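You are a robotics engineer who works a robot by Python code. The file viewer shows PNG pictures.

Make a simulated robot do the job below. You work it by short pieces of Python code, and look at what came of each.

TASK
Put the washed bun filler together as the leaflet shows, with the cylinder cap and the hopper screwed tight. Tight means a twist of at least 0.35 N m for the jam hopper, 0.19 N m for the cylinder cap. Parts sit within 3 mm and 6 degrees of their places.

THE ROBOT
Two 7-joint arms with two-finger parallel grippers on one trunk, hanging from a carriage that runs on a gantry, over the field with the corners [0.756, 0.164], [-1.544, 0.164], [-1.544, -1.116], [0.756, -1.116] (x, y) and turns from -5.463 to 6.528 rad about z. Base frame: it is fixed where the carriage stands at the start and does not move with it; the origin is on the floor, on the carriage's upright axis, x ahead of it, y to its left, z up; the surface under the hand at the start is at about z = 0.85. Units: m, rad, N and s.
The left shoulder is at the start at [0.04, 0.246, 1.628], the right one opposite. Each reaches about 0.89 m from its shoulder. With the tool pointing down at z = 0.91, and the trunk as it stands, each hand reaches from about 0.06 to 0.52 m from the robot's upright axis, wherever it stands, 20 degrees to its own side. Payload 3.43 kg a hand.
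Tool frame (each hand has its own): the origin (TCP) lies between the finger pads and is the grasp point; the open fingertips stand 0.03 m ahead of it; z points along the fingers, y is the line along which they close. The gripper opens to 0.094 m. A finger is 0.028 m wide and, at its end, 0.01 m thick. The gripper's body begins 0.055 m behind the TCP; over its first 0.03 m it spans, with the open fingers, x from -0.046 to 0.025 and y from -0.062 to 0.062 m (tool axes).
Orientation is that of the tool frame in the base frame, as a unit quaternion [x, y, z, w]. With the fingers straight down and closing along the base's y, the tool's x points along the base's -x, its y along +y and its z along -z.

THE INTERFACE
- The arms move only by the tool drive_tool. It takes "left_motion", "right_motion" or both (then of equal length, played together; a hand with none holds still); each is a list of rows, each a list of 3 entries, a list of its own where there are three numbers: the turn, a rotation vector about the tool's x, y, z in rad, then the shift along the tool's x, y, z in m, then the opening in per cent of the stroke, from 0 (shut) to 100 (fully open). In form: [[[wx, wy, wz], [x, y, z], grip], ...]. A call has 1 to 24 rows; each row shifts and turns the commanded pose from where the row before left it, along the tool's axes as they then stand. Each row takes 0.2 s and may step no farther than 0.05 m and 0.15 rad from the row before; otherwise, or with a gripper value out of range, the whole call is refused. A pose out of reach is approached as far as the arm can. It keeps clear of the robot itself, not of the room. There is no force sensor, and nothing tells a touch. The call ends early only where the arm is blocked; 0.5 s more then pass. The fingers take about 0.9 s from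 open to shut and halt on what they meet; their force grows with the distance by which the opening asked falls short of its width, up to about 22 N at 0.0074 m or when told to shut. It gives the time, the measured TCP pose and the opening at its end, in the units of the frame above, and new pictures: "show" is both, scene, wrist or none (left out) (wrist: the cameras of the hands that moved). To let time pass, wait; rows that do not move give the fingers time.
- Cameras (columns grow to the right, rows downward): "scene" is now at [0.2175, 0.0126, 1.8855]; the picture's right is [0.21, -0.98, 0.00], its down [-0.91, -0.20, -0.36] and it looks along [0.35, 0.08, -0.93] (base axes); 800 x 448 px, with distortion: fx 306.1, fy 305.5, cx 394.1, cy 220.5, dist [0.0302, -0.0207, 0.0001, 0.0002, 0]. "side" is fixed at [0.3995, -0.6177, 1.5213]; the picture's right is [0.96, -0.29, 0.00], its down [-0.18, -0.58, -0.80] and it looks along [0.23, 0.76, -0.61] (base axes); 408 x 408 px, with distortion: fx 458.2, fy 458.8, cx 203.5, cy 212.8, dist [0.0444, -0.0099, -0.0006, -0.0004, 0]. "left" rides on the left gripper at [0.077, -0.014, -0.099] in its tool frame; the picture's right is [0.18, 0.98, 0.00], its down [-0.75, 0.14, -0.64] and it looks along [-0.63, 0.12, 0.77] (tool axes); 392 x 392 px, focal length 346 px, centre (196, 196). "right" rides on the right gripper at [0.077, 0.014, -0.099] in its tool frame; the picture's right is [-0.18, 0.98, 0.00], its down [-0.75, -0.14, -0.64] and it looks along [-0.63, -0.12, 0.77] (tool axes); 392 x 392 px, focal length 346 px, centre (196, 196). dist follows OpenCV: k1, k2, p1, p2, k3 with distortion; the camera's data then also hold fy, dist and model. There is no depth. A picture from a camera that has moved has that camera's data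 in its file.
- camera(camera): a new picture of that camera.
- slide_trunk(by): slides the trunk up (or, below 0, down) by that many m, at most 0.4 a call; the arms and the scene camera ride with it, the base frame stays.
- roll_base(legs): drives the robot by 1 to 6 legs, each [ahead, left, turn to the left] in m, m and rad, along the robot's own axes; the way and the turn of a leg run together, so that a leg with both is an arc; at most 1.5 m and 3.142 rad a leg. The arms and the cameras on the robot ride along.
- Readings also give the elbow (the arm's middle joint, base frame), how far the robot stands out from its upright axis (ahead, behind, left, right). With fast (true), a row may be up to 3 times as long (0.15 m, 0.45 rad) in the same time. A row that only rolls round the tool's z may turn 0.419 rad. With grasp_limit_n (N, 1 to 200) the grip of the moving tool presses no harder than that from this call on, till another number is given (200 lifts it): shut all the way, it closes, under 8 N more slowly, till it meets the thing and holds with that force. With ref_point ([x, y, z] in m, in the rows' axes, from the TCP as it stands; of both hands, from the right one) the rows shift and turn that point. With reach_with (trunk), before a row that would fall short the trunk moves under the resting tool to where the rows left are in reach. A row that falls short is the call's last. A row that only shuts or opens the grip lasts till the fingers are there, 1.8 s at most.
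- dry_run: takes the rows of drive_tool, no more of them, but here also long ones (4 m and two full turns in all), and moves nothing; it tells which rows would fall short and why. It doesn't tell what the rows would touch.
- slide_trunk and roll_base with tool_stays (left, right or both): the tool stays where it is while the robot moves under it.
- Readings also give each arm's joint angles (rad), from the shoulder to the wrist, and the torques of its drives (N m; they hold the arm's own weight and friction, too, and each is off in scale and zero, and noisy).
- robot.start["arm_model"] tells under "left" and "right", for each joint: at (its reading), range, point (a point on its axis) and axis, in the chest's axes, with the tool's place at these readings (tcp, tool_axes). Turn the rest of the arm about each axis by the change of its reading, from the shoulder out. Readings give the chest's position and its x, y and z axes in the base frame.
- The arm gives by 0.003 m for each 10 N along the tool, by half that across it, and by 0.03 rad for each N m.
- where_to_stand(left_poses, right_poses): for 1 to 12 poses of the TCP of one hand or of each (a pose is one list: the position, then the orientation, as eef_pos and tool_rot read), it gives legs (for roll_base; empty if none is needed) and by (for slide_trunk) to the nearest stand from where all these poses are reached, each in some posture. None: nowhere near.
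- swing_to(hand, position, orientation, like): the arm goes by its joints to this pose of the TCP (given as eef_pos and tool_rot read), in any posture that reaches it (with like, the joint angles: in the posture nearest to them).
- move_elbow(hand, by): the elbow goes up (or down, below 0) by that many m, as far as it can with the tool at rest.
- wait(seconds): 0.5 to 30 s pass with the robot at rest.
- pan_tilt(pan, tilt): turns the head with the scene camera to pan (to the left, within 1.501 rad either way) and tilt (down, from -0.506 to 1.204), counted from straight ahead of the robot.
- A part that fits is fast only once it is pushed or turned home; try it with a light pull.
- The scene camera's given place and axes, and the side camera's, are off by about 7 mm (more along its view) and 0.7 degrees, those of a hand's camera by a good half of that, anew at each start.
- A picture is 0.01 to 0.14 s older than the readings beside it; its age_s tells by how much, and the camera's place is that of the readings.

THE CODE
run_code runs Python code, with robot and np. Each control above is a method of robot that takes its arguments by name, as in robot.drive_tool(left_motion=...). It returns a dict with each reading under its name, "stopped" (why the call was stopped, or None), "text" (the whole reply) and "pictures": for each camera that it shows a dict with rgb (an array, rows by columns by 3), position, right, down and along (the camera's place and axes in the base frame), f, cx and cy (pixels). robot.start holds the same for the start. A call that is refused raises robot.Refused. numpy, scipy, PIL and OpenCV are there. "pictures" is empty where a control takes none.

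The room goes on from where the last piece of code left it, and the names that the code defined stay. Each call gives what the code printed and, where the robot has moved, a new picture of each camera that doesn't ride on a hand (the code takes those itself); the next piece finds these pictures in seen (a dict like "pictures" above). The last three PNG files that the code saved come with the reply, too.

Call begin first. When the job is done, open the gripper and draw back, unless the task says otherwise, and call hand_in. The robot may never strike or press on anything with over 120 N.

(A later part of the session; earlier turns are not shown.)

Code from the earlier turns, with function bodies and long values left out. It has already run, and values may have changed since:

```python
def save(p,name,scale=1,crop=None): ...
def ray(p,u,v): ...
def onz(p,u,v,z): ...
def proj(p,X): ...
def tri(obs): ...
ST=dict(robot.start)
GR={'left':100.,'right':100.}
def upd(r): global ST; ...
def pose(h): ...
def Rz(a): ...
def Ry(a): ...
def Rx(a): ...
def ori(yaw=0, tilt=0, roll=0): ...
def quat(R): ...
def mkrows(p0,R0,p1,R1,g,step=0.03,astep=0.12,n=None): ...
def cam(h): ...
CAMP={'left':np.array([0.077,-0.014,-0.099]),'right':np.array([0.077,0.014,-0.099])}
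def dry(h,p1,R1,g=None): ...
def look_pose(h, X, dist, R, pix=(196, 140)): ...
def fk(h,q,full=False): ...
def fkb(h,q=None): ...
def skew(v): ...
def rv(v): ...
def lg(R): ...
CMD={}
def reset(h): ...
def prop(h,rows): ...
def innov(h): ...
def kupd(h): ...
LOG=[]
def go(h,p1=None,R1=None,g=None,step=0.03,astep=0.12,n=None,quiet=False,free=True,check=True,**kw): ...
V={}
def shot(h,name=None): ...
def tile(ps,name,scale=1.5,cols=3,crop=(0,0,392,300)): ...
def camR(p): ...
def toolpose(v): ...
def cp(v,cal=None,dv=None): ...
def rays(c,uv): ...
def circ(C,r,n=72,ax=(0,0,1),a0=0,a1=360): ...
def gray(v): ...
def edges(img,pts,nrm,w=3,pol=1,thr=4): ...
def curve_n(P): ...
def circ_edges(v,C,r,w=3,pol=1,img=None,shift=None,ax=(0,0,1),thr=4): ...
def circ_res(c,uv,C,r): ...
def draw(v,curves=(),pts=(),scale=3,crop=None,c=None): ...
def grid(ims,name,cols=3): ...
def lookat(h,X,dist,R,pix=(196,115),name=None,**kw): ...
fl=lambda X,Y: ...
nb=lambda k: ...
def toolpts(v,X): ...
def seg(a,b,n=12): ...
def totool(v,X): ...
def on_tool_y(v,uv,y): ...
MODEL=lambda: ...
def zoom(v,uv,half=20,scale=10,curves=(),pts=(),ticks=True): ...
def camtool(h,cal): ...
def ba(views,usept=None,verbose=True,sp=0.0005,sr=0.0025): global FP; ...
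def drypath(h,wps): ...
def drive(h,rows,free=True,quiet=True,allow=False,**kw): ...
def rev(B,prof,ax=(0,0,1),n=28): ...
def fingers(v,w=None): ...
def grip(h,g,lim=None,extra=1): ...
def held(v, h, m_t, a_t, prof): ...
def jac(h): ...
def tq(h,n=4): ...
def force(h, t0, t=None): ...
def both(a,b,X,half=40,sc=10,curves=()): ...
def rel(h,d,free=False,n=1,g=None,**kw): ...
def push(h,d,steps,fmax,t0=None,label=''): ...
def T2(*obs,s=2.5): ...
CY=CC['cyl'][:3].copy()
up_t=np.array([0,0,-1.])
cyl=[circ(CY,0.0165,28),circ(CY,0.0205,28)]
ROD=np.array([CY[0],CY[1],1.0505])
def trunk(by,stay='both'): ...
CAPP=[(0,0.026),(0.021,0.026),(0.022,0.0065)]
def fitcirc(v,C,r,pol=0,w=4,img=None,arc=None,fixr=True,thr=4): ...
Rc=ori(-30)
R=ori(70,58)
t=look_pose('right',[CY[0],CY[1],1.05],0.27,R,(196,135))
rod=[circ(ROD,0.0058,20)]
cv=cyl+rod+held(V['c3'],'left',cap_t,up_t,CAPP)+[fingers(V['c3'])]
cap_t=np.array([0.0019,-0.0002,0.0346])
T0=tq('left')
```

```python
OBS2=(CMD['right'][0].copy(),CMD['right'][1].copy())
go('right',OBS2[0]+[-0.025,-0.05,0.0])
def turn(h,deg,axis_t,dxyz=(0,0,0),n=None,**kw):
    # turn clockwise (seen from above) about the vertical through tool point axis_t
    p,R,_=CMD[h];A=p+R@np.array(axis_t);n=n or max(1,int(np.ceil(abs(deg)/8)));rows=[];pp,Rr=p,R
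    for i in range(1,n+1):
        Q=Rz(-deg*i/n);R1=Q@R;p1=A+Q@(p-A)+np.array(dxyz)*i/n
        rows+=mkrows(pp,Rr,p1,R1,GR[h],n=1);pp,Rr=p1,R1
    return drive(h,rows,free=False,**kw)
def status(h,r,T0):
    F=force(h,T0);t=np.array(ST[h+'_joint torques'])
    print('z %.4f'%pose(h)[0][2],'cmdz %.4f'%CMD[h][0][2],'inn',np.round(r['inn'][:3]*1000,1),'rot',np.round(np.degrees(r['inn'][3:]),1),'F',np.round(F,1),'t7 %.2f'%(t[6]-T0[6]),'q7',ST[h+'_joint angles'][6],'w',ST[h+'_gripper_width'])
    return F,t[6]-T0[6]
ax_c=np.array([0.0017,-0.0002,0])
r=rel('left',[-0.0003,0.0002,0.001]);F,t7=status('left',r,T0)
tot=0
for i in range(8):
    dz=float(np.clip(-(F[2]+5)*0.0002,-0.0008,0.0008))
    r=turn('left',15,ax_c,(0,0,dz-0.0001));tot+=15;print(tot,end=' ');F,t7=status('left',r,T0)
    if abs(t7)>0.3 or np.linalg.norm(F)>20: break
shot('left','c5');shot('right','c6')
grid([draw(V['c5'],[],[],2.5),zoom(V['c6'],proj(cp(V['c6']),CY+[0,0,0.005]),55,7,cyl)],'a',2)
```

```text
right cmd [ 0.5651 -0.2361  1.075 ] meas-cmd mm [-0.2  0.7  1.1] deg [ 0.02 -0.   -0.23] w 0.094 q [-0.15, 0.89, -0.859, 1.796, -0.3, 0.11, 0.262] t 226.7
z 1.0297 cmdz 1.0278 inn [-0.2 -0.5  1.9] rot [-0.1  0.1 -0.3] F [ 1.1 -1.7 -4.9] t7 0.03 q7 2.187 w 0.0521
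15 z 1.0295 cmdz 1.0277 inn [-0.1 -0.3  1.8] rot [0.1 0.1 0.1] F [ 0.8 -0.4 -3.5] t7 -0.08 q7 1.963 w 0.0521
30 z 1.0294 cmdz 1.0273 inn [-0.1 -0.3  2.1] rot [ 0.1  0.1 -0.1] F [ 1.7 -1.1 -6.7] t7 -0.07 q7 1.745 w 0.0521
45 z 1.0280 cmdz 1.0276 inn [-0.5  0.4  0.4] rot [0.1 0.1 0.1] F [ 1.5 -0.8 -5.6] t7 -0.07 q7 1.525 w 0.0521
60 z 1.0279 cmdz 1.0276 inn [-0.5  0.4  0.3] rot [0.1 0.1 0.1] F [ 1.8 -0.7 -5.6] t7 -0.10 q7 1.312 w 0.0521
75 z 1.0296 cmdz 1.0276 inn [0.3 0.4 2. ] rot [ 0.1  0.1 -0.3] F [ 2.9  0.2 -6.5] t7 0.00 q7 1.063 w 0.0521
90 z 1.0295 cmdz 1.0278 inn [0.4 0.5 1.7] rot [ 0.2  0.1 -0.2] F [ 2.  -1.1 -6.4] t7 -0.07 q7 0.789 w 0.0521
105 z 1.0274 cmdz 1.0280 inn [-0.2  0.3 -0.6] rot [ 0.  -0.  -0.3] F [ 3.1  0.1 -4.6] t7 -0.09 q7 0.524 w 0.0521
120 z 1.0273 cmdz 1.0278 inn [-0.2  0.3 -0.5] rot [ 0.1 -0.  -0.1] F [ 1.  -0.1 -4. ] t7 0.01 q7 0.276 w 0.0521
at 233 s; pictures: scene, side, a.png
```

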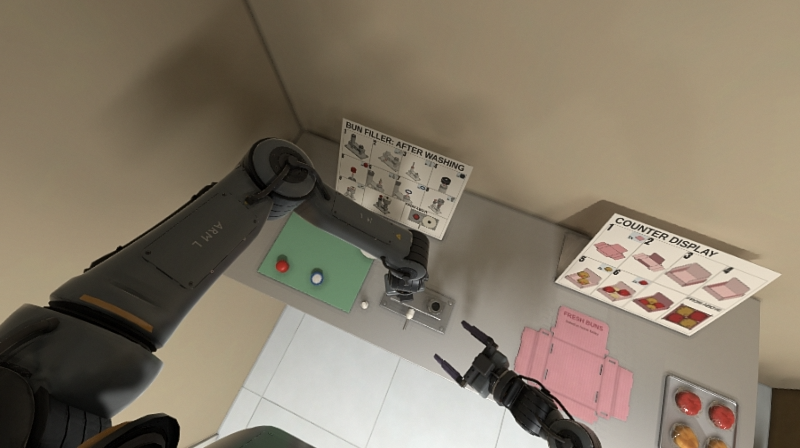

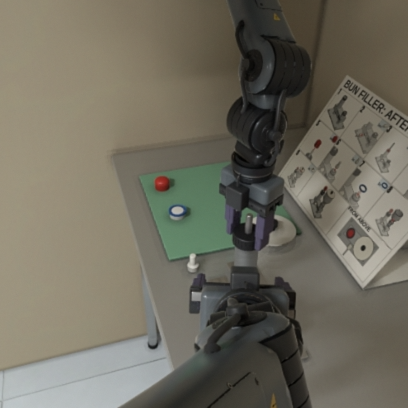

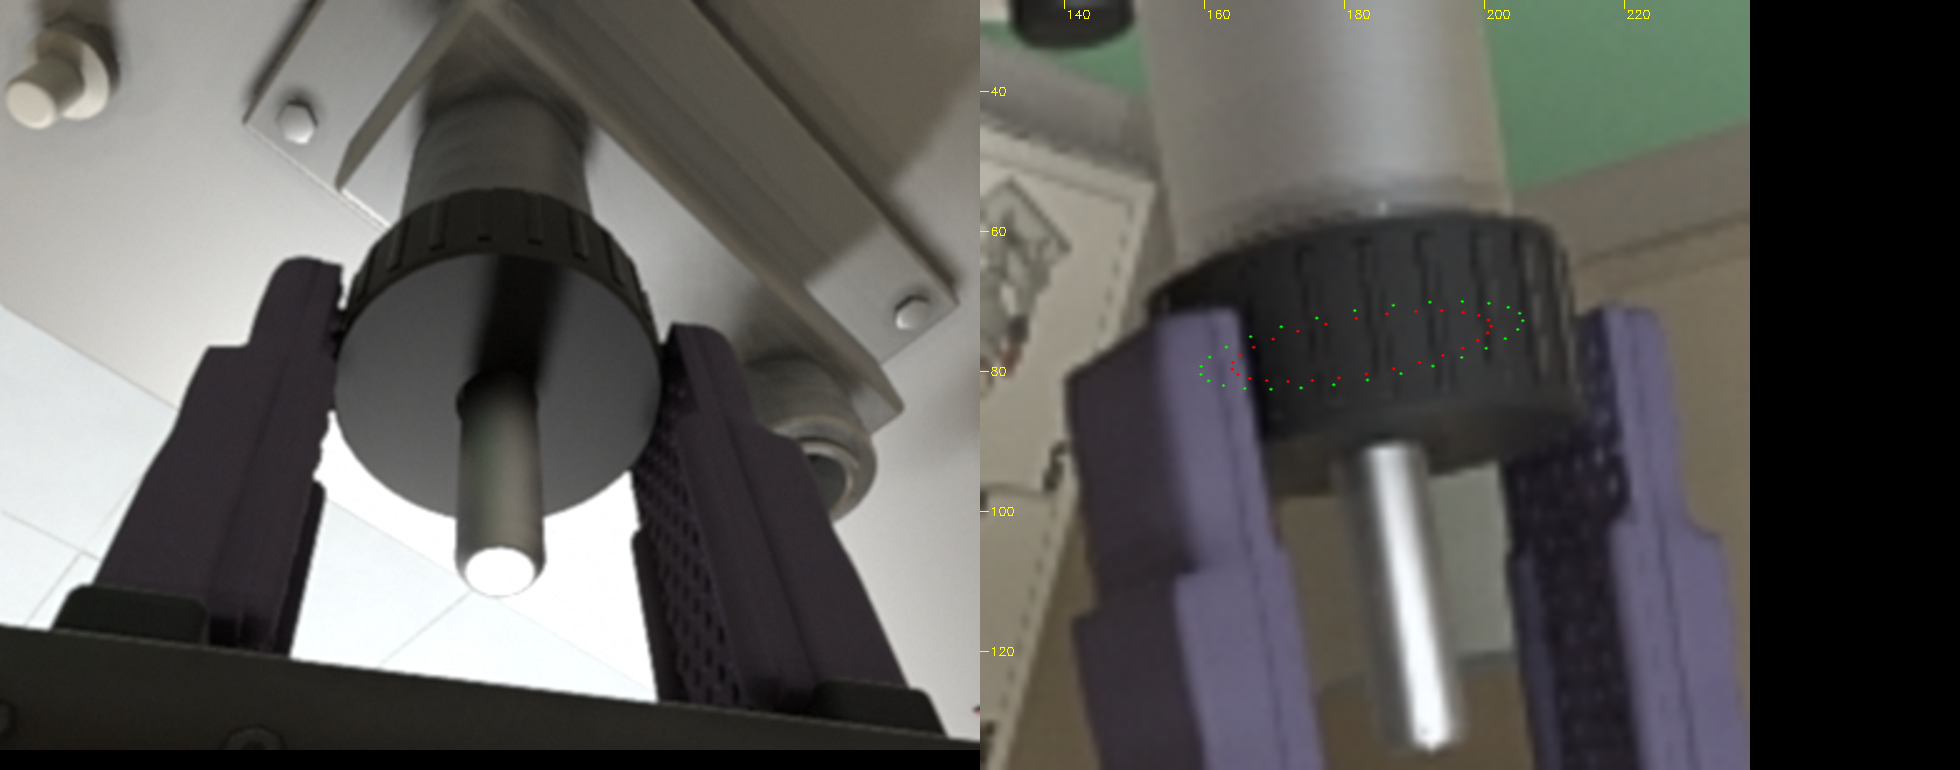

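```python
for i in range(14):
    dz=float(np.clip((r['inn'][2]-0.001)*0.25,-0.0004,0.0004))
    r=turn('left',12,ax_c,(0,0,dz-0.00012));tot+=12;print(tot,end=' ');F,t7=status('left',r,T0)
    if abs(t7)>0.22 or np.linalg.norm(F)>20 or ST['left_joint angles'][6]<-2.65: break
shot('left','c5');shot('right','c6')
grid([draw(V['c5'],[],[],2.5),zoom(V['c6'],proj(cp(V['c6']),CY+[0,0,0.005]),55,7,cyl)],'a',2)
```

```text
132 z 1.0272 cmdz 1.0273 inn [-0.1  0.2 -0.1] rot [ 0.1 -0.  -0.1] F [ 2.2 -0.4 -5. ] t7 -0.10 q7 0.061 w 0.0521
144 z 1.0277 cmdz 1.0269 inn [0.8 1.3 0.8] rot [ 0.1 -0.1 -0. ] F [ 2.2  0.2 -5.6] t7 -0.05 q7 -0.159 w 0.0521
156 z 1.0276 cmdz 1.0267 inn [0.8 1.2 0.9] rot [ 0.1 -0.   0. ] F [ 1.9 -0.3 -5.9] t7 -0.08 q7 -0.372 w 0.0521
168 z 1.0274 cmdz 1.0266 inn [0.6 0.1 0.8] rot [ 0.2 -0.1  0.2] F [ 2.2 -0.5 -7. ] t7 -0.06 q7 -0.581 w 0.0521
180 z 1.0273 cmdz 1.0264 inn [0.6 0.  0.9] rot [ 0.1 -0.1 -0.4] F [ 2.1 -0.6 -5.4] t7 -0.07 q7 -0.787 w 0.0521
192 z 1.0277 cmdz 1.0263 inn [ 0.8 -0.2  1.4] rot [-0.  -0.  -0.2] F [ 1.7 -0.  -5.9] t7 -0.09 q7 -1.005 w 0.0521
204 z 1.0276 cmdz 1.0263 inn [ 0.9 -0.3  1.3] rot [ 0.  -0.2 -0.1] F [ 1.9 -0.1 -5.7] t7 -0.08 q7 -1.215 w 0.0521
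216 z 1.0275 cmdz 1.0262 inn [ 0.8 -0.4  1.3] rot [ 0.1 -0.2 -0.3] F [ 1.9 -0.3 -7.8] t7 -0.09 q7 -1.424 w 0.0521
228 z 1.0276 cmdz 1.0262 inn [0.6 0.1 1.4] rot [-0.  -0.2 -0.2] F [ 3.2  0.5 -5.2] t7 -0.04 q7 -1.628 w 0.0521
240 z 1.0275 cmdz 1.0262 inn [0.5 0.  1.3] rot [-0.1 -0.1 -0.2] F [ 3.1  0.4 -6.7] t7 -0.09 q7 -1.838 w 0.0521
252 z 1.0270 cmdz 1.0261 inn [-0.1 -0.3  0.9] rot [-0.2  0.  -0.2] F [ 3.6  0.4 -7.9] t7 -0.09 q7 -2.054 w 0.0521
264 z 1.0269 cmdz 1.0260 inn [-0.2 -0.3  0.9] rot [-0.3 -0.  -0.2] F [ 3.6  0.6 -6.9] t7 -0.07 q7 -2.269 w 0.0521
276 z 1.0269 cmdz 1.0258 inn [0.9 0.  1.1] rot [-0.2  0.2 -0.1] F [ 3.3  0.5 -6.5] t7 -0.10 q7 -2.442 w 0.0521
288 z 1.0268 cmdz 1.0257 inn [0.9 0.  1.1] rot [-0.3  0.2 -0.1] F [ 3.2  0.4 -6.6] t7 -0.08 q7 -2.615 w 0.0521
at 243 s; pictures: scene, side, a.png
```

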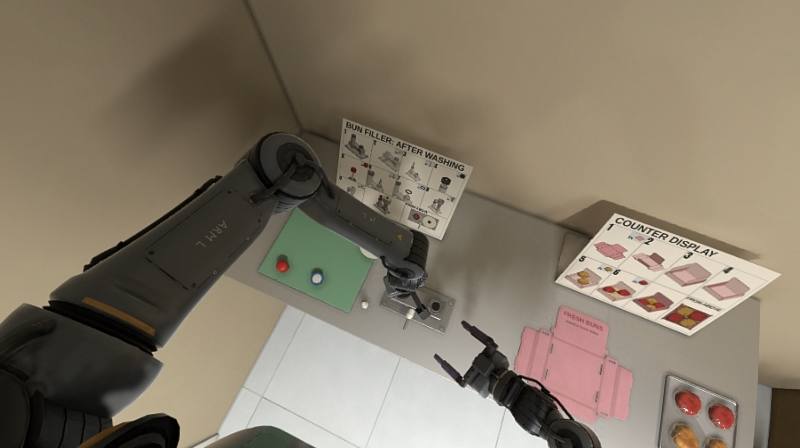

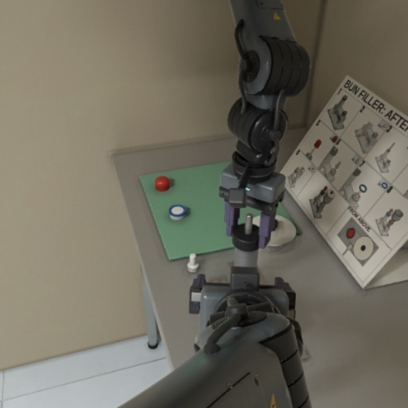

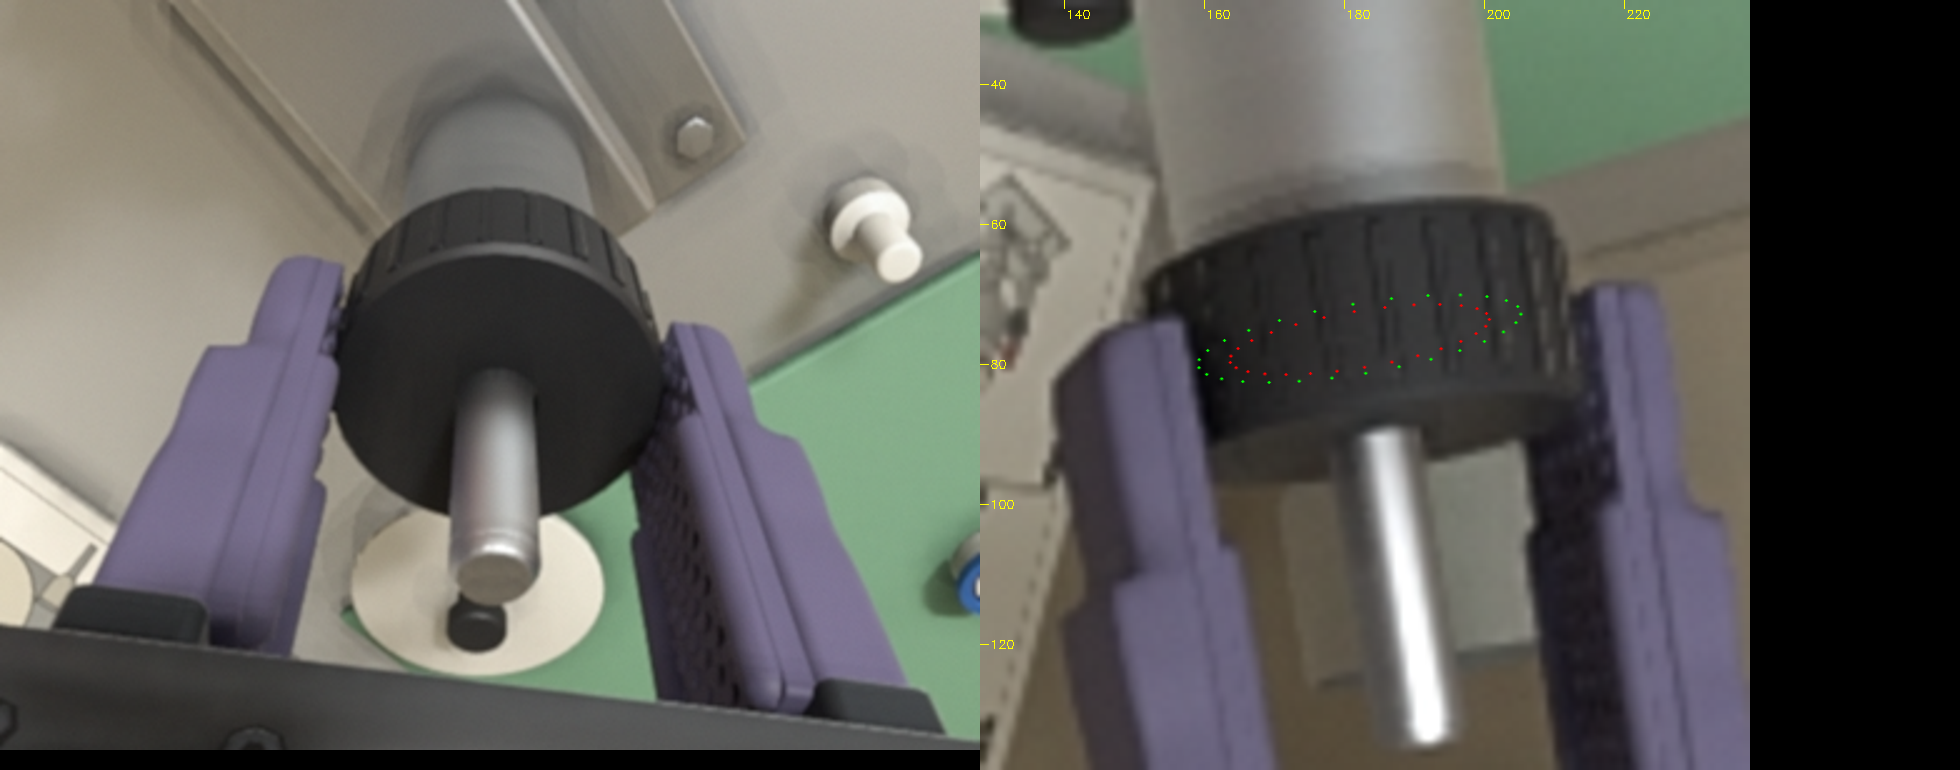

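```python
rel('left',[0,0,0.001])
grip('left',75,None,2)
A=CMD['left'][0]+CMD['left'][1]@ax_c;print(A)
go('left',[A[0],A[1],1.023],free=True)
r=turn('left',-288,[0,0,0],n=20);kupd('left');print(ST['left_joint angles'],np.round(r['inn']*1000,1))
shot('left','c7')
Ct=np.array([A[0],A[1],1.0268-0.0346-0.002+0.021+0.001])
C,r_,E,sd=fitcirc(V['c7'],Ct,0.0263,1,arc=lambda P,N:(N[:,1]>0.1)&(N[:,1]<0.93),fixr=False);print(C,r_,sd,totool(V['c7'],C))
grid([draw(V['c7'],[circ(C,r_)],[E],3)],'a')
```

```text
left width 0.0704 inn [1.4 0.3 1. ]
[ 0.6507 -0.0558  1.0267]
left cmd [ 0.651  -0.056   1.0226] meas-cmd mm [ 1.1 -0.4 -1.2] deg [-0.31  0.16 -0.05] w 0.0704 q [1.222, 0.106, -2.299, 1.445, -0.773, -0.255, -2.62] t 245.6
[0.36, 0.236, -0.904, 1.344, -1.206, -1.115, 1.496] [ 0.7  0.3 -1.1  0.6 -0.5  6.4]
[ 0.6498 -0.0558  1.0122] 0.025952052404463227 0.15948102411589948 [ 0.0013 -0.0008  0.0099]
at 250 s; pictures: scene, side, a.png
```

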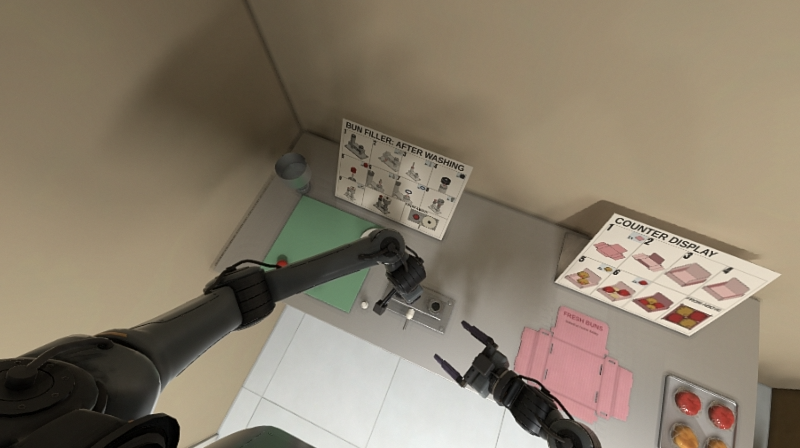

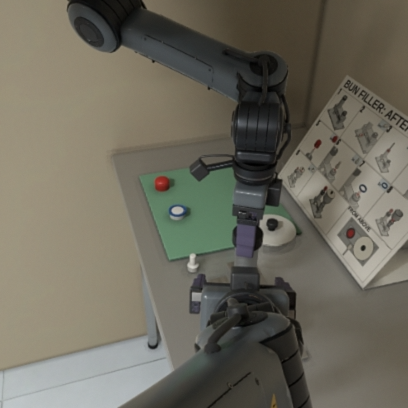

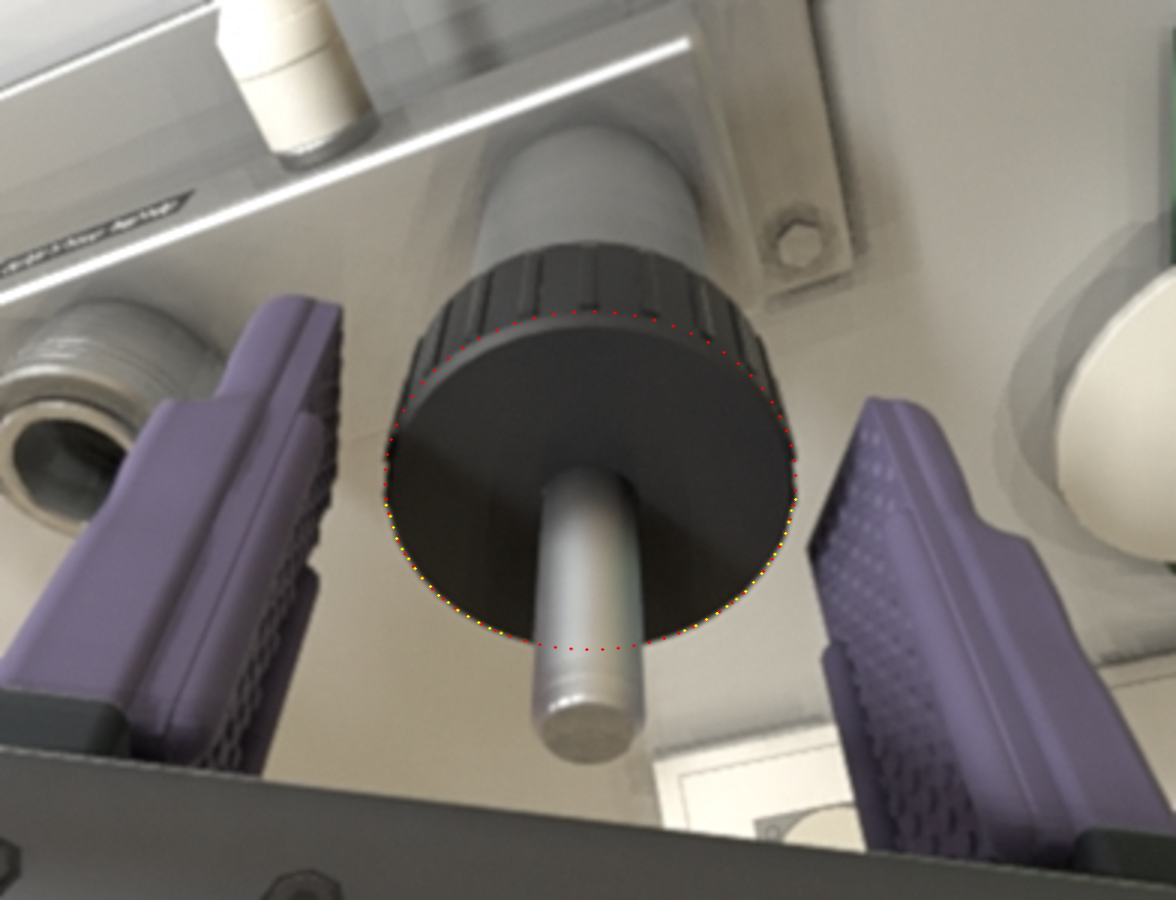

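```python
def elbow(h,by):
    c=[CMD[h][0].copy(),CMD[h][1].copy()]
    r=upd(robot.move_elbow(hand=h,by=by));print('elbow',r['stopped'],r[h+'_elbow'],r[h+'_joint angles'],np.round((pose(h)[0]-c[0])*1000,1));reset(h)
elbow('left',0.10)
go('left',[0.6507,-0.0563,1.0225],ori(-5))
idle=[]
for i in range(4):
    r=turn('left',6,[0,0,0]);kupd('left');idle.append(ST['left_joint torques'][6])
print('idle cw',idle)
shot('left','c7')
C,r_,E,sd=fitcirc(V['c7'],Ct-[0,0,0.0012],0.0263,1,arc=lambda P,N:(N[:,1]>0.1)&(N[:,1]<0.93),fixr=False);o=totool(V['c7'],C);print(C,r_,sd,o)
d=CMD['left'][1]@np.array([np.clip(o[0],-.001,.001),o[1],0]);rel('left',[d[0],d[1],0])
T0=tq('left');print(T0)
r=grip('left',0,6,4);r=grip('left',0,200,2);status('left',r,T0)
T0[6]=np.mean(idle)
for i in range(22):
    dz=float(np.clip((r['inn'][2]-0.0003)*0.2,-0.0003,0.0003))
    r=turn('left',10,[0,0,0],(0,0,dz-0.0001));tot+=10;print(tot,end=' ');F,t7=status('left',r,T0)
    if abs(t7)>0.12 or np.linalg.norm(F)>20 or ST['left_joint angles'][6]<-2.65: break
```

```text
elbow None [0.6036, 0.1991, 1.4186] [0.925, 0.272, -1.799, 1.391, -1.038, -0.538, 2.089] [ 0.4 -0.2 -0.3]
left cmd [ 0.6506 -0.0561  1.0233] meas-cmd mm [-0.2  0.3  1.5] deg [-0.22  0.12  0.07] w 0.0704 q [0.853, 0.293, -1.688, 1.381, -1.079, -0.597, 2.459] t 253.2
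idle cw [0.25, 0.28, 0.31, 0.27]
[ 0.6516 -0.0556  1.011 ] 0.026357951384208406 0.15783852710232404 [-0.0009  0.0006  0.012 ]
[14.745  -1.815   5.9525  4.845  -0.0425 -0.0025  0.28  ]
left width 0.0519 inn [ 0.3 -0.5 -0.9]
left width 0.0516 inn [ 0.3 -0.6 -0.9]
z 1.0223 cmdz 1.0232 inn [ 0.3 -0.6 -0.9] rot [0.3 0.3 0. ] F [1.8 1.5 2.4] t7 0.02 q7 2.091 w 0.0516
298 z 1.0222 cmdz 1.0228 inn [ 0.3 -0.7 -0.6] rot [0.2 0.2 0.2] F [ 2.6  1.2 -0.2] t7 -0.07 q7 1.957 w 0.0516
308 z 1.0222 cmdz 1.0226 inn [ 0.2 -0.7 -0.4] rot [0.  0.  0.1] F [ 2.7  1.4 -0.7] t7 0.00 q7 1.803 w 0.0516
318 z 1.0221 cmdz 1.0223 inn [ 0.1 -0.8 -0.2] rot [0.3 0.  0. ] F [ 3.2  0.7 -0.7] t7 -0.01 q7 1.653 w 0.0516
328 z 1.0219 cmdz 1.0221 inn [-1.7  0.1 -0.2] rot [0.  0.  0.2] F [ 2.9  1.1 -1.2] t7 -0.05 q7 1.513 w 0.0512
338 z 1.0218 cmdz 1.0219 inn [-1.8  0.  -0.1] rot [ 0.1 -0.   0.2] F [ 3.4  0.7 -0.6] t7 -0.02 q7 1.367 w 0.0512
348 z 1.0218 cmdz 1.0217 inn [-1.9  0.   0.1] rot [0.2 0.1 0.3] F [ 3.6  0.5 -0.8] t7 -0.06 q7 1.218 w 0.0512
358 z 1.0217 cmdz 1.0216 inn [-2.   0.   0.1] rot [ 0.1 -0.3  0.4] F [ 3.6  0.6 -0.4] t7 -0.04 q7 1.082 w 0.0512
368 z 1.0215 cmdz 1.0214 inn [-2.1  0.1  0.1] rot [-0.1  0.2  0.3] F [ 5.8  1.  -4.5] t7 -0.04 q7 0.929 w 0.0512
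378 z 1.0214 cmdz 1.0213 inn [-2.2  0.1  0.1] rot [-0.2 -0.   0.2] F [ 4.7  0.2 -4.9] t7 -0.04 q7 0.796 w 0.0512
388 z 1.0222 cmdz 1.0212 inn [-1.6 -0.2  1. ] rot [-0.3  0.3  0.2] F [ 5.7  0.6 -4.5] t7 -0.02 q7 0.611 w 0.0512
398 z 1.0221 cmdz 1.0212 inn [-1.7 -0.1  0.9] rot [-0.1  0.2  0.2] F [ 5.9  1.4 -5.1] t7 -0.01 q7 0.424 w 0.0512
408 z 1.0220 cmdz 1.0212 inn [-1.7  0.   0.8] rot [-0.2  0.3  0.1] F [ 5.8  0.9 -4.9] t7 -0.06 q7 0.258 w 0.0513
418 z 1.0220 cmdz 1.0212 inn [-1.8  0.1  0.8] rot [-0.2  0.2  0.1] F [ 4.8  1.  -4.7] t7 -0.06 q7 0.075 w 0.0513
428 z 1.0219 cmdz 1.0212 inn [-1.8  0.1  0.7] rot [-0.1  0.3  0. ] F [ 5.   0.1 -5.3] t7 -0.08 q7 -0.084 w 0.0513
438 z 1.0218 cmdz 1.0212 inn [-1.8  0.2  0.6] rot [-0.1  0.4 -0.2] F [ 6.3 -0.2 -2.1] t7 -0.05 q7 -0.281 w 0.0513
448 z 1.0217 cmdz 1.0212 inn [-1.7  0.3  0.5] rot [-0.   0.5 -0.1] F [ 4.6  1.3 -2. ] t7 -0.04 q7 -0.426 w 0.0512
458 z 1.0214 cmdz 1.0211 inn [-1.4  0.2  0.3] rot [ 0.   0.5 -0.2] F [ 5.4  1.1 -2.1] t7 -0.07 q7 -0.613 w 0.0512
468 z 1.0213 cmdz 1.0210 inn [-1.4  0.3  0.3] rot [ 0.3  0.5 -0.1] F [ 5.2 -0.6 -5.5] t7 -0.06 q7 -0.794 w 0.0512
478 z 1.0212 cmdz 1.0209 inn [-1.3  0.3  0.3] rot [ 0.   0.2 -0. ] F [ 4.3  0.8 -2.2] t7 -0.08 q7 -0.977 w 0.0514
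488 z 1.0211 cmdz 1.0208 inn [-1.2  0.3  0.3] rot [ 0.1  0.3 -0.1] F [ 4.2  0.7 -1.6] t7 -0.06 q7 -1.121 w 0.051
498 z 1.0210 cmdz 1.0207 inn [-1.2  0.3  0.3] rot [0.2 0.2 0. ] F [ 4.4  0.5 -2.4] t7 -0.04 q7 -1.307 w 0.051
508 z 1.0209 cmdz 1.0206 inn [-1.2  0.3  0.3] rot [0.4 0.1 0.2] F [ 4.6  0.6 -5.3] t7 -0.02 q7 -1.487 w 0.051
at 278 s; pictures: scene, side
```

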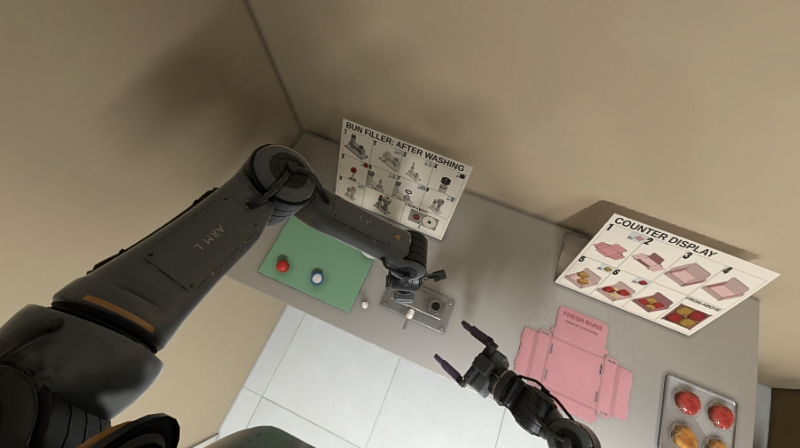

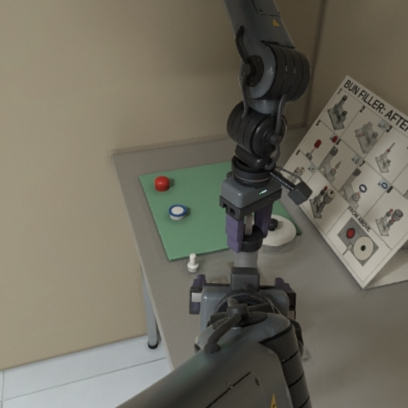

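```python
rel('left',[-0.0006,0,0])
def screw(h,axis_t,T0,stop,step=10,pitch=0.003,maxn=40,qlim=-2.65):
    global tot,r
    for i in range(maxn):
        dz=float(np.clip((r['inn'][2]-0.0003)*0.2,-0.0003,0.0003))
        r=turn(h,step,axis_t,(0,0,dz-pitch*step/360));tot+=step;print(tot,end=' ');F,t7=status(h,r,T0)
        if abs(t7)>stop: return 'torque'
        if np.linalg.norm(F)>22: return 'force'
        if ST[h+'_joint angles'][6]<qlim: return 'limit'
    return 'count'
print(screw('left',[0,0,0],T0,0.14))
shot('left','c5');shot('right','c6')
grid([draw(V['c5'],[],[],2.5),zoom(V['c6'],proj(cp(V['c6']),CY+[0,0,0.005]),55,7,cyl)],'a',2)
```

```text
518 z 1.0209 cmdz 1.0205 inn [-0.6  0.2  0.4] rot [ 0.2  0.1 -0.2] F [ 3.3  0.1 -5. ] t7 -0.08 q7 -1.676 w 0.051
528 z 1.0217 cmdz 1.0205 inn [ 0.  -0.4  1.2] rot [0.3 0.1 0.1] F [ 2.2  0.3 -2. ] t7 -0.05 q7 -1.815 w 0.051
538 z 1.0216 cmdz 1.0206 inn [ 0.  -0.3  1. ] rot [ 0.3 -0.1  0. ] F [ 1.7 -0.  -2.4] t7 -0.05 q7 -2.004 w 0.051
548 z 1.0215 cmdz 1.0206 inn [ 0.  -0.3  0.9] rot [ 0.2 -0.1  0.2] F [ 1.4  0.2 -1.8] t7 -0.09 q7 -2.19 w 0.051
558 z 1.0214 cmdz 1.0207 inn [ 0.1 -0.3  0.7] rot [ 0.2 -0.1 -0.2] F [ 2.6 -0.9 -2.2] t7 -0.03 q7 -2.335 w 0.051
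568 z 1.0213 cmdz 1.0207 inn [ 0.1 -0.3  0.6] rot [ 0.1 -0.2 -0.1] F [ 1.5 -0.1 -2.1] t7 0.02 q7 -2.475 w 0.051
578 z 1.0213 cmdz 1.0206 inn [ 0.1 -0.3  0.7] rot [ 0.  -0.2  0.1] F [ 1.9  0.1 -3.3] t7 -0.08 q7 -2.616 w 0.051
588 z 1.0212 cmdz 1.0206 inn [ 0.1 -0.3  0.6] rot [-0.  -0.2  0.4] F [ 1.7  0.5 -3.2] t7 -0.04 q7 -2.751 w 0.051
limit
at 285 s; pictures: scene, side, a.png
```

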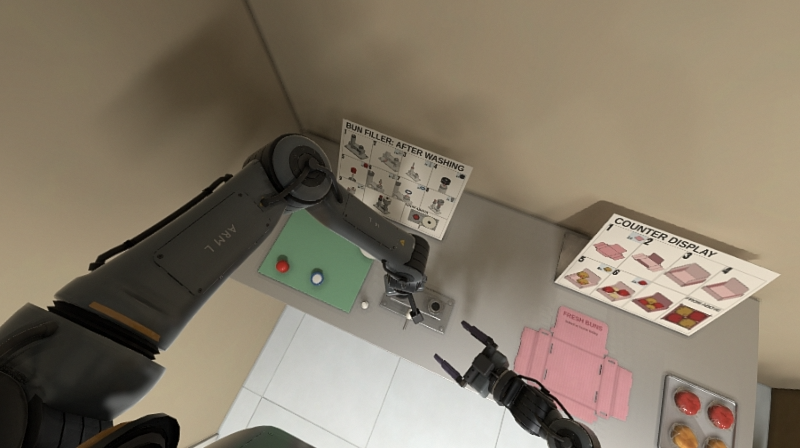

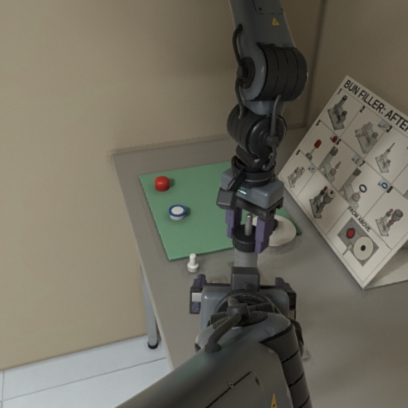

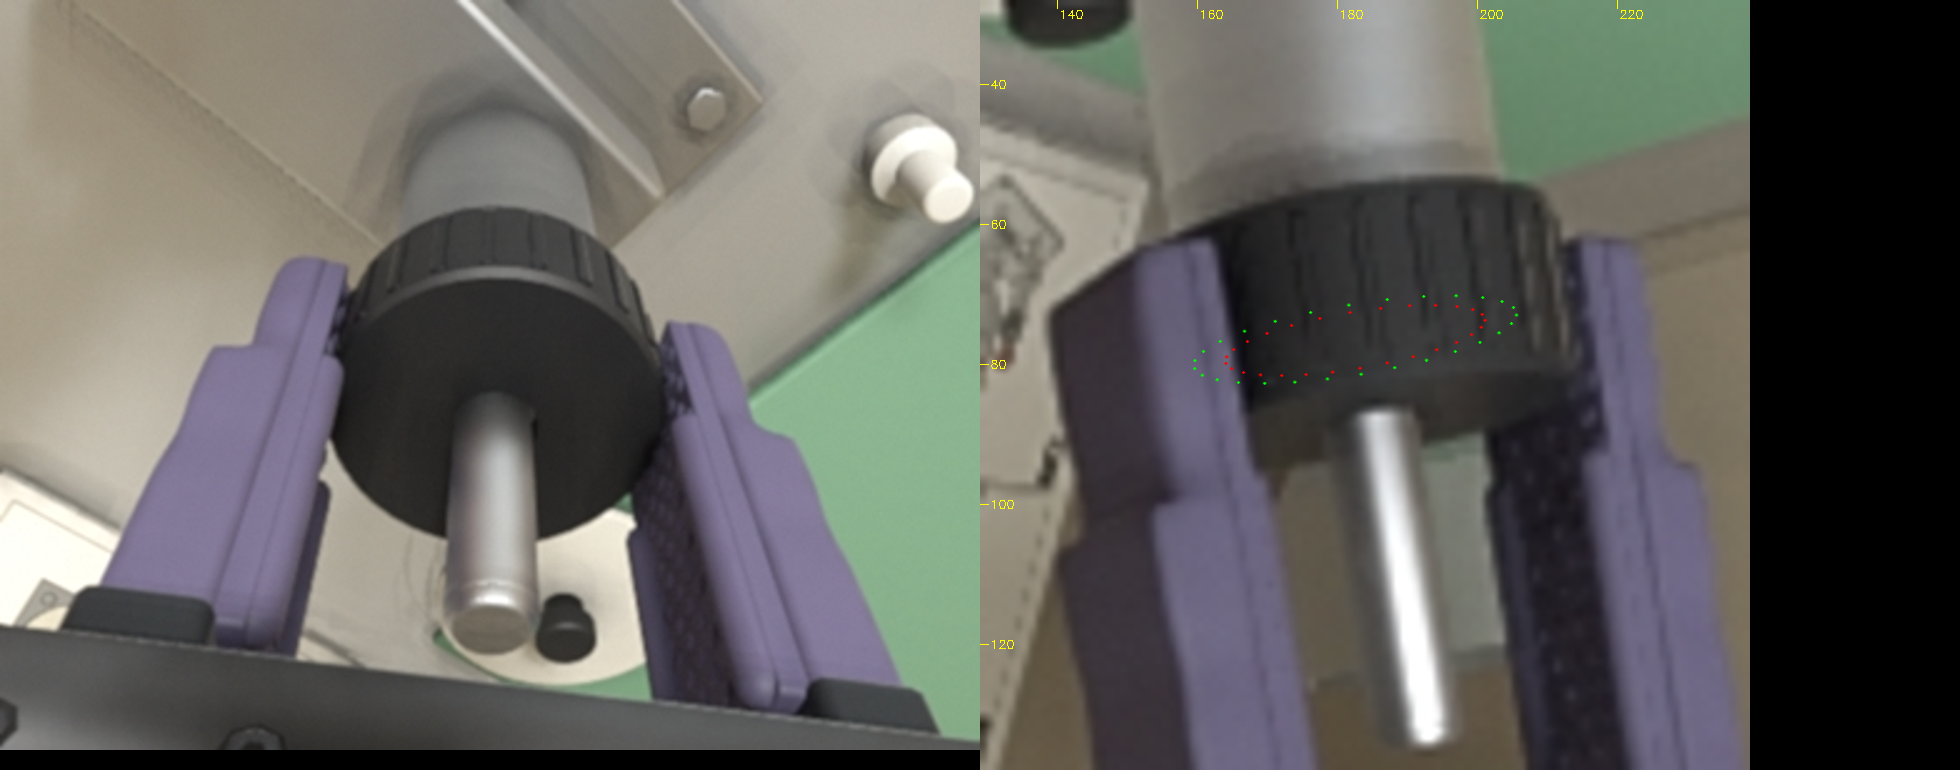

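```python
def regrip(h,gopen,back,dz=0):
    global r
    grip(h,gopen,None,2)
    r=turn(h,-back,[0,0,0],(0,0,dz),n=int(back/8));kupd(h);print(ST[h+'_joint angles'],np.round(r['inn']*1000,1))
    for i in range(2): r=turn(h,4,[0,0,0]);kupd(h)
    T=tq(h);print(T)
    r=grip(h,0,6,4);r=grip(h,0,200,2);status(h,r,T)
    return T
T0=regrip('left',75,300,-0.001)
print(screw('left',[0,0,0],T0,0.14))
```

```text
left width 0.0699 inn [ 0.1 -0.3  0.6]
[0.367, 0.237, -0.918, 1.333, -1.189, -1.098, 1.499] [ 1.   0.7  0.3 -1.3 -1.  -1.1]
[11.555  -2.8625  3.4875  7.775  -0.0675 -0.035   0.2875]
left width 0.0523 inn [-1.  -0.6  0.5]
left width 0.0517 inn [-1.  -0.6  0.5]
z 1.0204 cmdz 1.0199 inn [-1.  -0.6  0.5] rot [ 0.   0.1 -0.1] F [ 0.1  0.  -0.2] t7 0.01 q7 1.4 w 0.0517
598 z 1.0204 cmdz 1.0198 inn [-1.  -0.6  0.6] rot [-0.   0.1 -0.2] F [-0.   0.3  0.1] t7 -0.09 q7 1.271 w 0.0517
608 z 1.0203 cmdz 1.0198 inn [-1.  -0.7  0.5] rot [0.1 0.1 0.2] F [-0.4  0.4  3.3] t7 -0.06 q7 1.138 w 0.0517
618 z 1.0202 cmdz 1.0198 inn [-1.  -0.7  0.4] rot [0.  0.2 0.3] F [-1.2  1.   7.3] t7 -0.10 q7 1.005 w 0.0517
628 z 1.0201 cmdz 1.0197 inn [-1.1 -0.7  0.4] rot [-0.   0.1  0.2] F [-0.5  0.7  6.9] t7 -0.04 q7 0.864 w 0.0517
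638 z 1.0200 cmdz 1.0196 inn [-1.1 -0.7  0.4] rot [0.  0.  0.2] F [-0.8  0.6  7.2] t7 -0.09 q7 0.726 w 0.0517
648 z 1.0200 cmdz 1.0196 inn [-1.1 -0.7  0.4] rot [0.1 0.1 0.1] F [0.1 1.  8.3] t7 -0.07 q7 0.597 w 0.0517
658 z 1.0194 cmdz 1.0195 inn [ 0.5 -0.7 -0.1] rot [ 0.1 -0.1 -0. ] F [1.6 1.3 7.5] t7 -0.07 q7 0.45 w 0.0517
668 z 1.0193 cmdz 1.0193 inn [ 0.4 -0.7 -0. ] rot [0.  0.  0.1] F [1.2 3.3 8.1] t7 -0.03 q7 0.305 w 0.0517
678 z 1.0192 cmdz 1.0192 inn [ 0.4 -0.7  0. ] rot [ 0.1 -0.  -0. ] F [-0.3  1.6 11.7] t7 -0.04 q7 0.161 w 0.0517
688 z 1.0191 cmdz 1.0191 inn [ 0.4 -0.7  0. ] rot [0.  0.1 0.3] F [ 1.9  1.5 10.4] t7 -0.09 q7 0.019 w 0.0517
698 z 1.0190 cmdz 1.0189 inn [ 0.4 -0.7  0.1] rot [0.  0.1 0.1] F [3.1 2.1 8.2] t7 -0.09 q7 -0.131 w 0.0517
708 z 1.0189 cmdz 1.0188 inn [ 0.3 -0.7  0.1] rot [-0.  -0.   0.4] F [ 3.   2.5 11.3] t7 -0.26 q7 -0.274 w 0.0517
torque
at 311 s; pictures: scene, side
```

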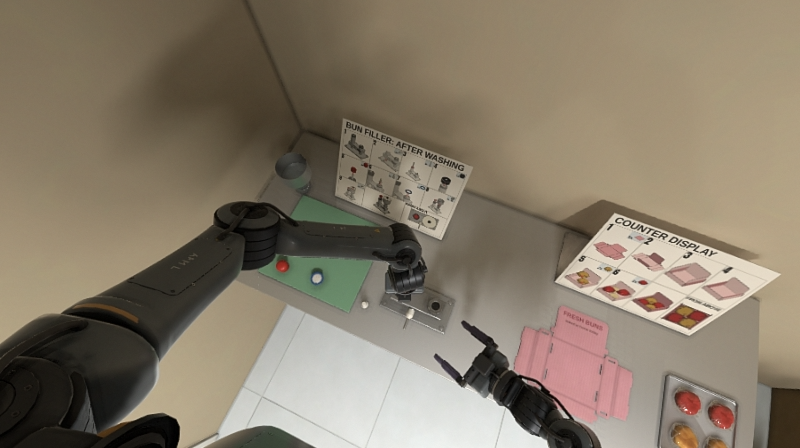

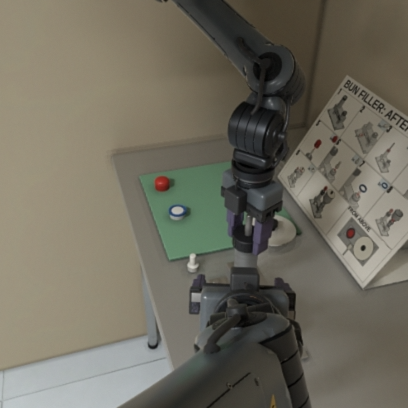

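```python
print('hold',tq('left')[6]-T0[6])
a=shot('left')
for i in range(10):
    r=turn('left',2,[0,0,0]);tot+=2;print(tot,end=' ');F,t7=status('left',r,T0)
    if abs(t7)>0.40: break
print('hold',tq('left')[6]-T0[6])
b=shot('left')
grid([zoom(a,(197,130),80,5),zoom(b,(197,130),80,5)],'a')
```

```text
hold -0.2375
710 z 1.0189 cmdz 1.0188 inn [ 0.3 -0.7  0.1] rot [ 0.1 -0.   0.7] F [ 2.6  2.2 11.3] t7 -0.28 q7 -0.3 w 0.0517
712 z 1.0189 cmdz 1.0188 inn [ 0.3 -0.7  0.1] rot [0.  0.1 0.7] F [ 2.6  2.4 10.9] t7 -0.29 q7 -0.332 w 0.0517
714 z 1.0189 cmdz 1.0188 inn [ 0.3 -0.7  0.1] rot [ 0.1 -0.   0.6] F [ 2.8  2.5 11.5] t7 -0.36 q7 -0.361 w 0.0517
716 z 1.0189 cmdz 1.0188 inn [ 0.3 -0.7  0.1] rot [ 0.1 -0.   0.6] F [ 3.   2.2 12. ] t7 -0.37 q7 -0.391 w 0.0517
718 z 1.0189 cmdz 1.0188 inn [ 0.3 -0.6  0.1] rot [0.1 0.1 0.7] F [ 2.1  3.9 12.1] t7 -0.35 q7 -0.417 w 0.0517
720 z 1.0189 cmdz 1.0188 inn [ 0.3 -0.6  0.1] rot [ 0.1 -0.   0.8] F [ 2.4  2.7 11.6] t7 -0.36 q7 -0.447 w 0.0517
722 z 1.0187 cmdz 1.0188 inn [ 0.4  0.7 -0.1] rot [0.1 0.1 0.9] F [ 2.7  2.4 11.9] t7 -0.38 q7 -0.475 w 0.0517
724 z 1.0189 cmdz 1.0188 inn [0.5 0.7 0.1] rot [0.1 0.1 0.9] F [ 1.5  2.4 12.3] t7 -0.64 q7 -0.503 w 0.0518
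hold -0.5549999999999999
at 319 s; pictures: scene, side, a.png
```

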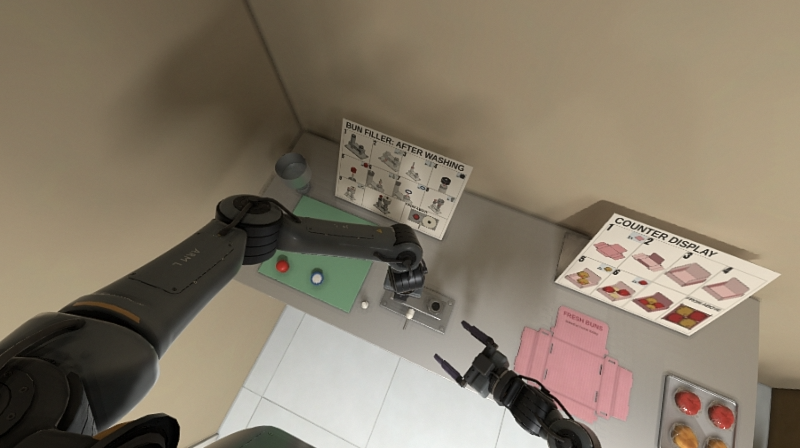

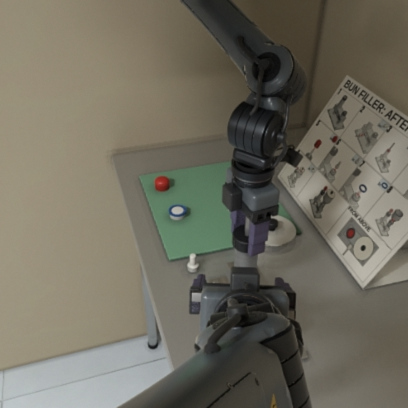

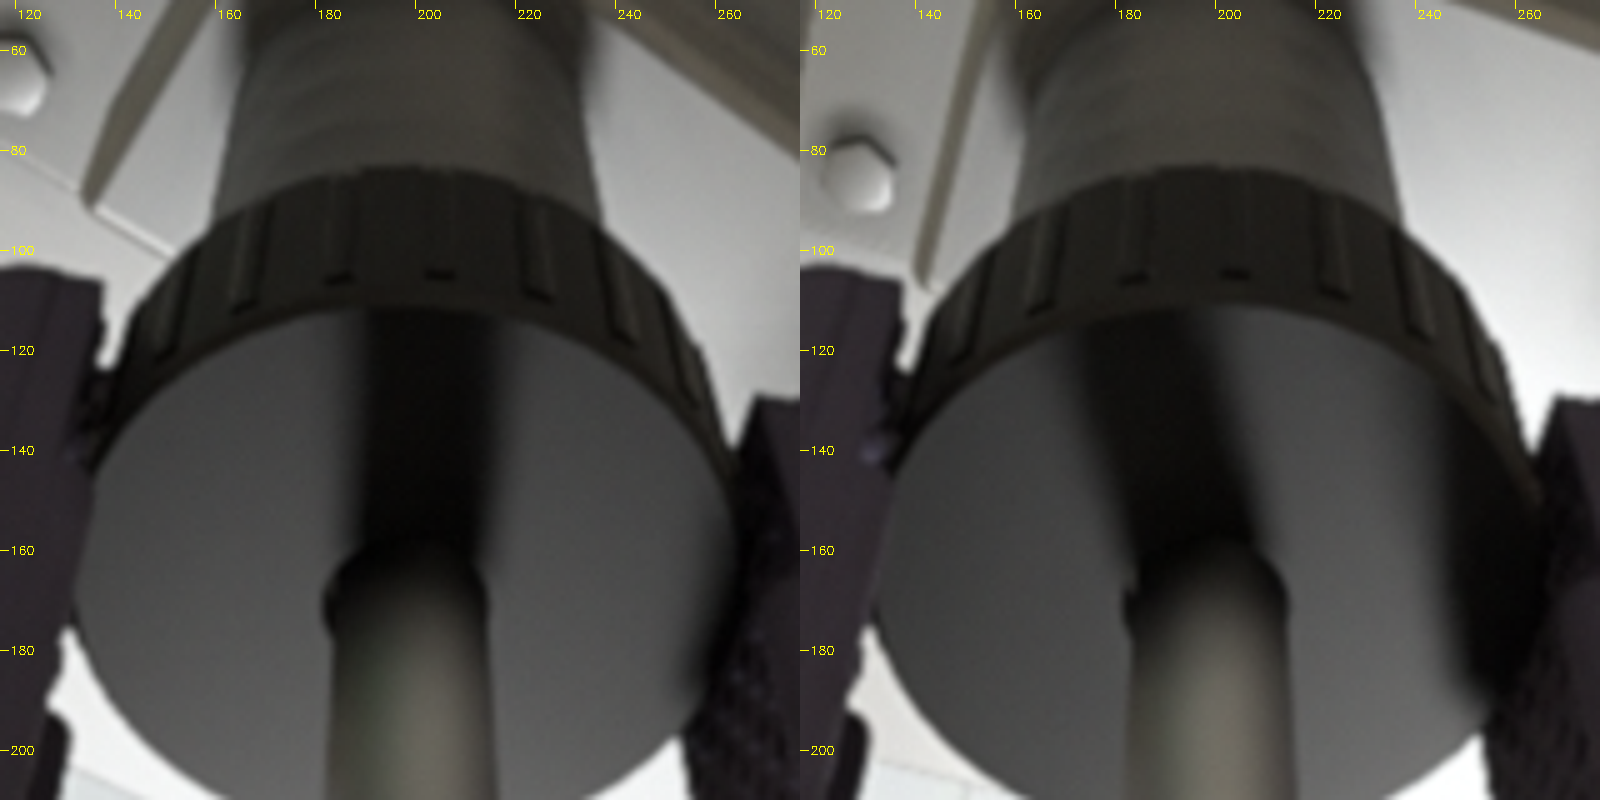

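```python
turn('left',-0.7,[0,0,0])
grip('left',80,None,2)
rel('left',[0,0,0.085],n=5,free=True)
shot('right','c8')
go('left',[0.65,0.05,1.11],ori(-80))
go('left',[0.60,0.22,1.04],ori(-10));print(ST['left_elbow'])
KN=np.array([0.583,0.345,0.857])
p=lookat('left',KN+[0,0,0.015],0.25,ori(60,15),name='k0')
p=lookat('left',KN+[0,0,0.015],0.24,ori(10,0),name='k1')
grid([draw(V['k0'],[],[],2.5),draw(V['k1'],[],[],2.5)],'a')
grid([zoom(V['c8'],proj(cp(V['c8']),CY+[0,0,0.015]),60,7,[circ([CY[0],CY[1],0.9865],.026),circ([CY[0],CY[1],1.008],.026)]+rod)],'b')
```

```text
left width 0.0749 inn [-0.3  0.6  0.3]
left cmd [0.65   0.0496 1.11  ] meas-cmd mm [-0.  -1.5 -0.1] deg [ 0.09 -0.07 -0.02] w 0.0749 q [0.894, 0.646, -1.529, 1.789, -1.293, -0.6, 1.216] t 326.3
left cmd [0.6002 0.22   1.0396] meas-cmd mm [ 0.6  0.1 -0.8] deg [-0.09  0.24  0.13] w 0.0749 q [0.581, 1.049, -1.403, 1.751, -0.895, -0.546, 1.861] t 329.0
[0.4526, 0.4125, 1.468]
left cmd [0.5566 0.2853 0.9837] meas-cmd mm [-0.9 -0.9  0.7] deg [-0.14  0.18  0.07] w 0.0749 q [0.265, 1.066, -1.309, 1.676, -0.482, -0.815, 2.756] t 331.7
left cmd [0.556  0.3338 0.9879] meas-cmd mm [0.9 0.1 1.6] deg [ 0.02 -0.23 -0.13] w 0.0749 q [0.405, 1.168, -1.401, 1.546, -0.593, -0.349, 1.89] t 333.7
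at 334 s; pictures: scene, side, a.png, b.png
```

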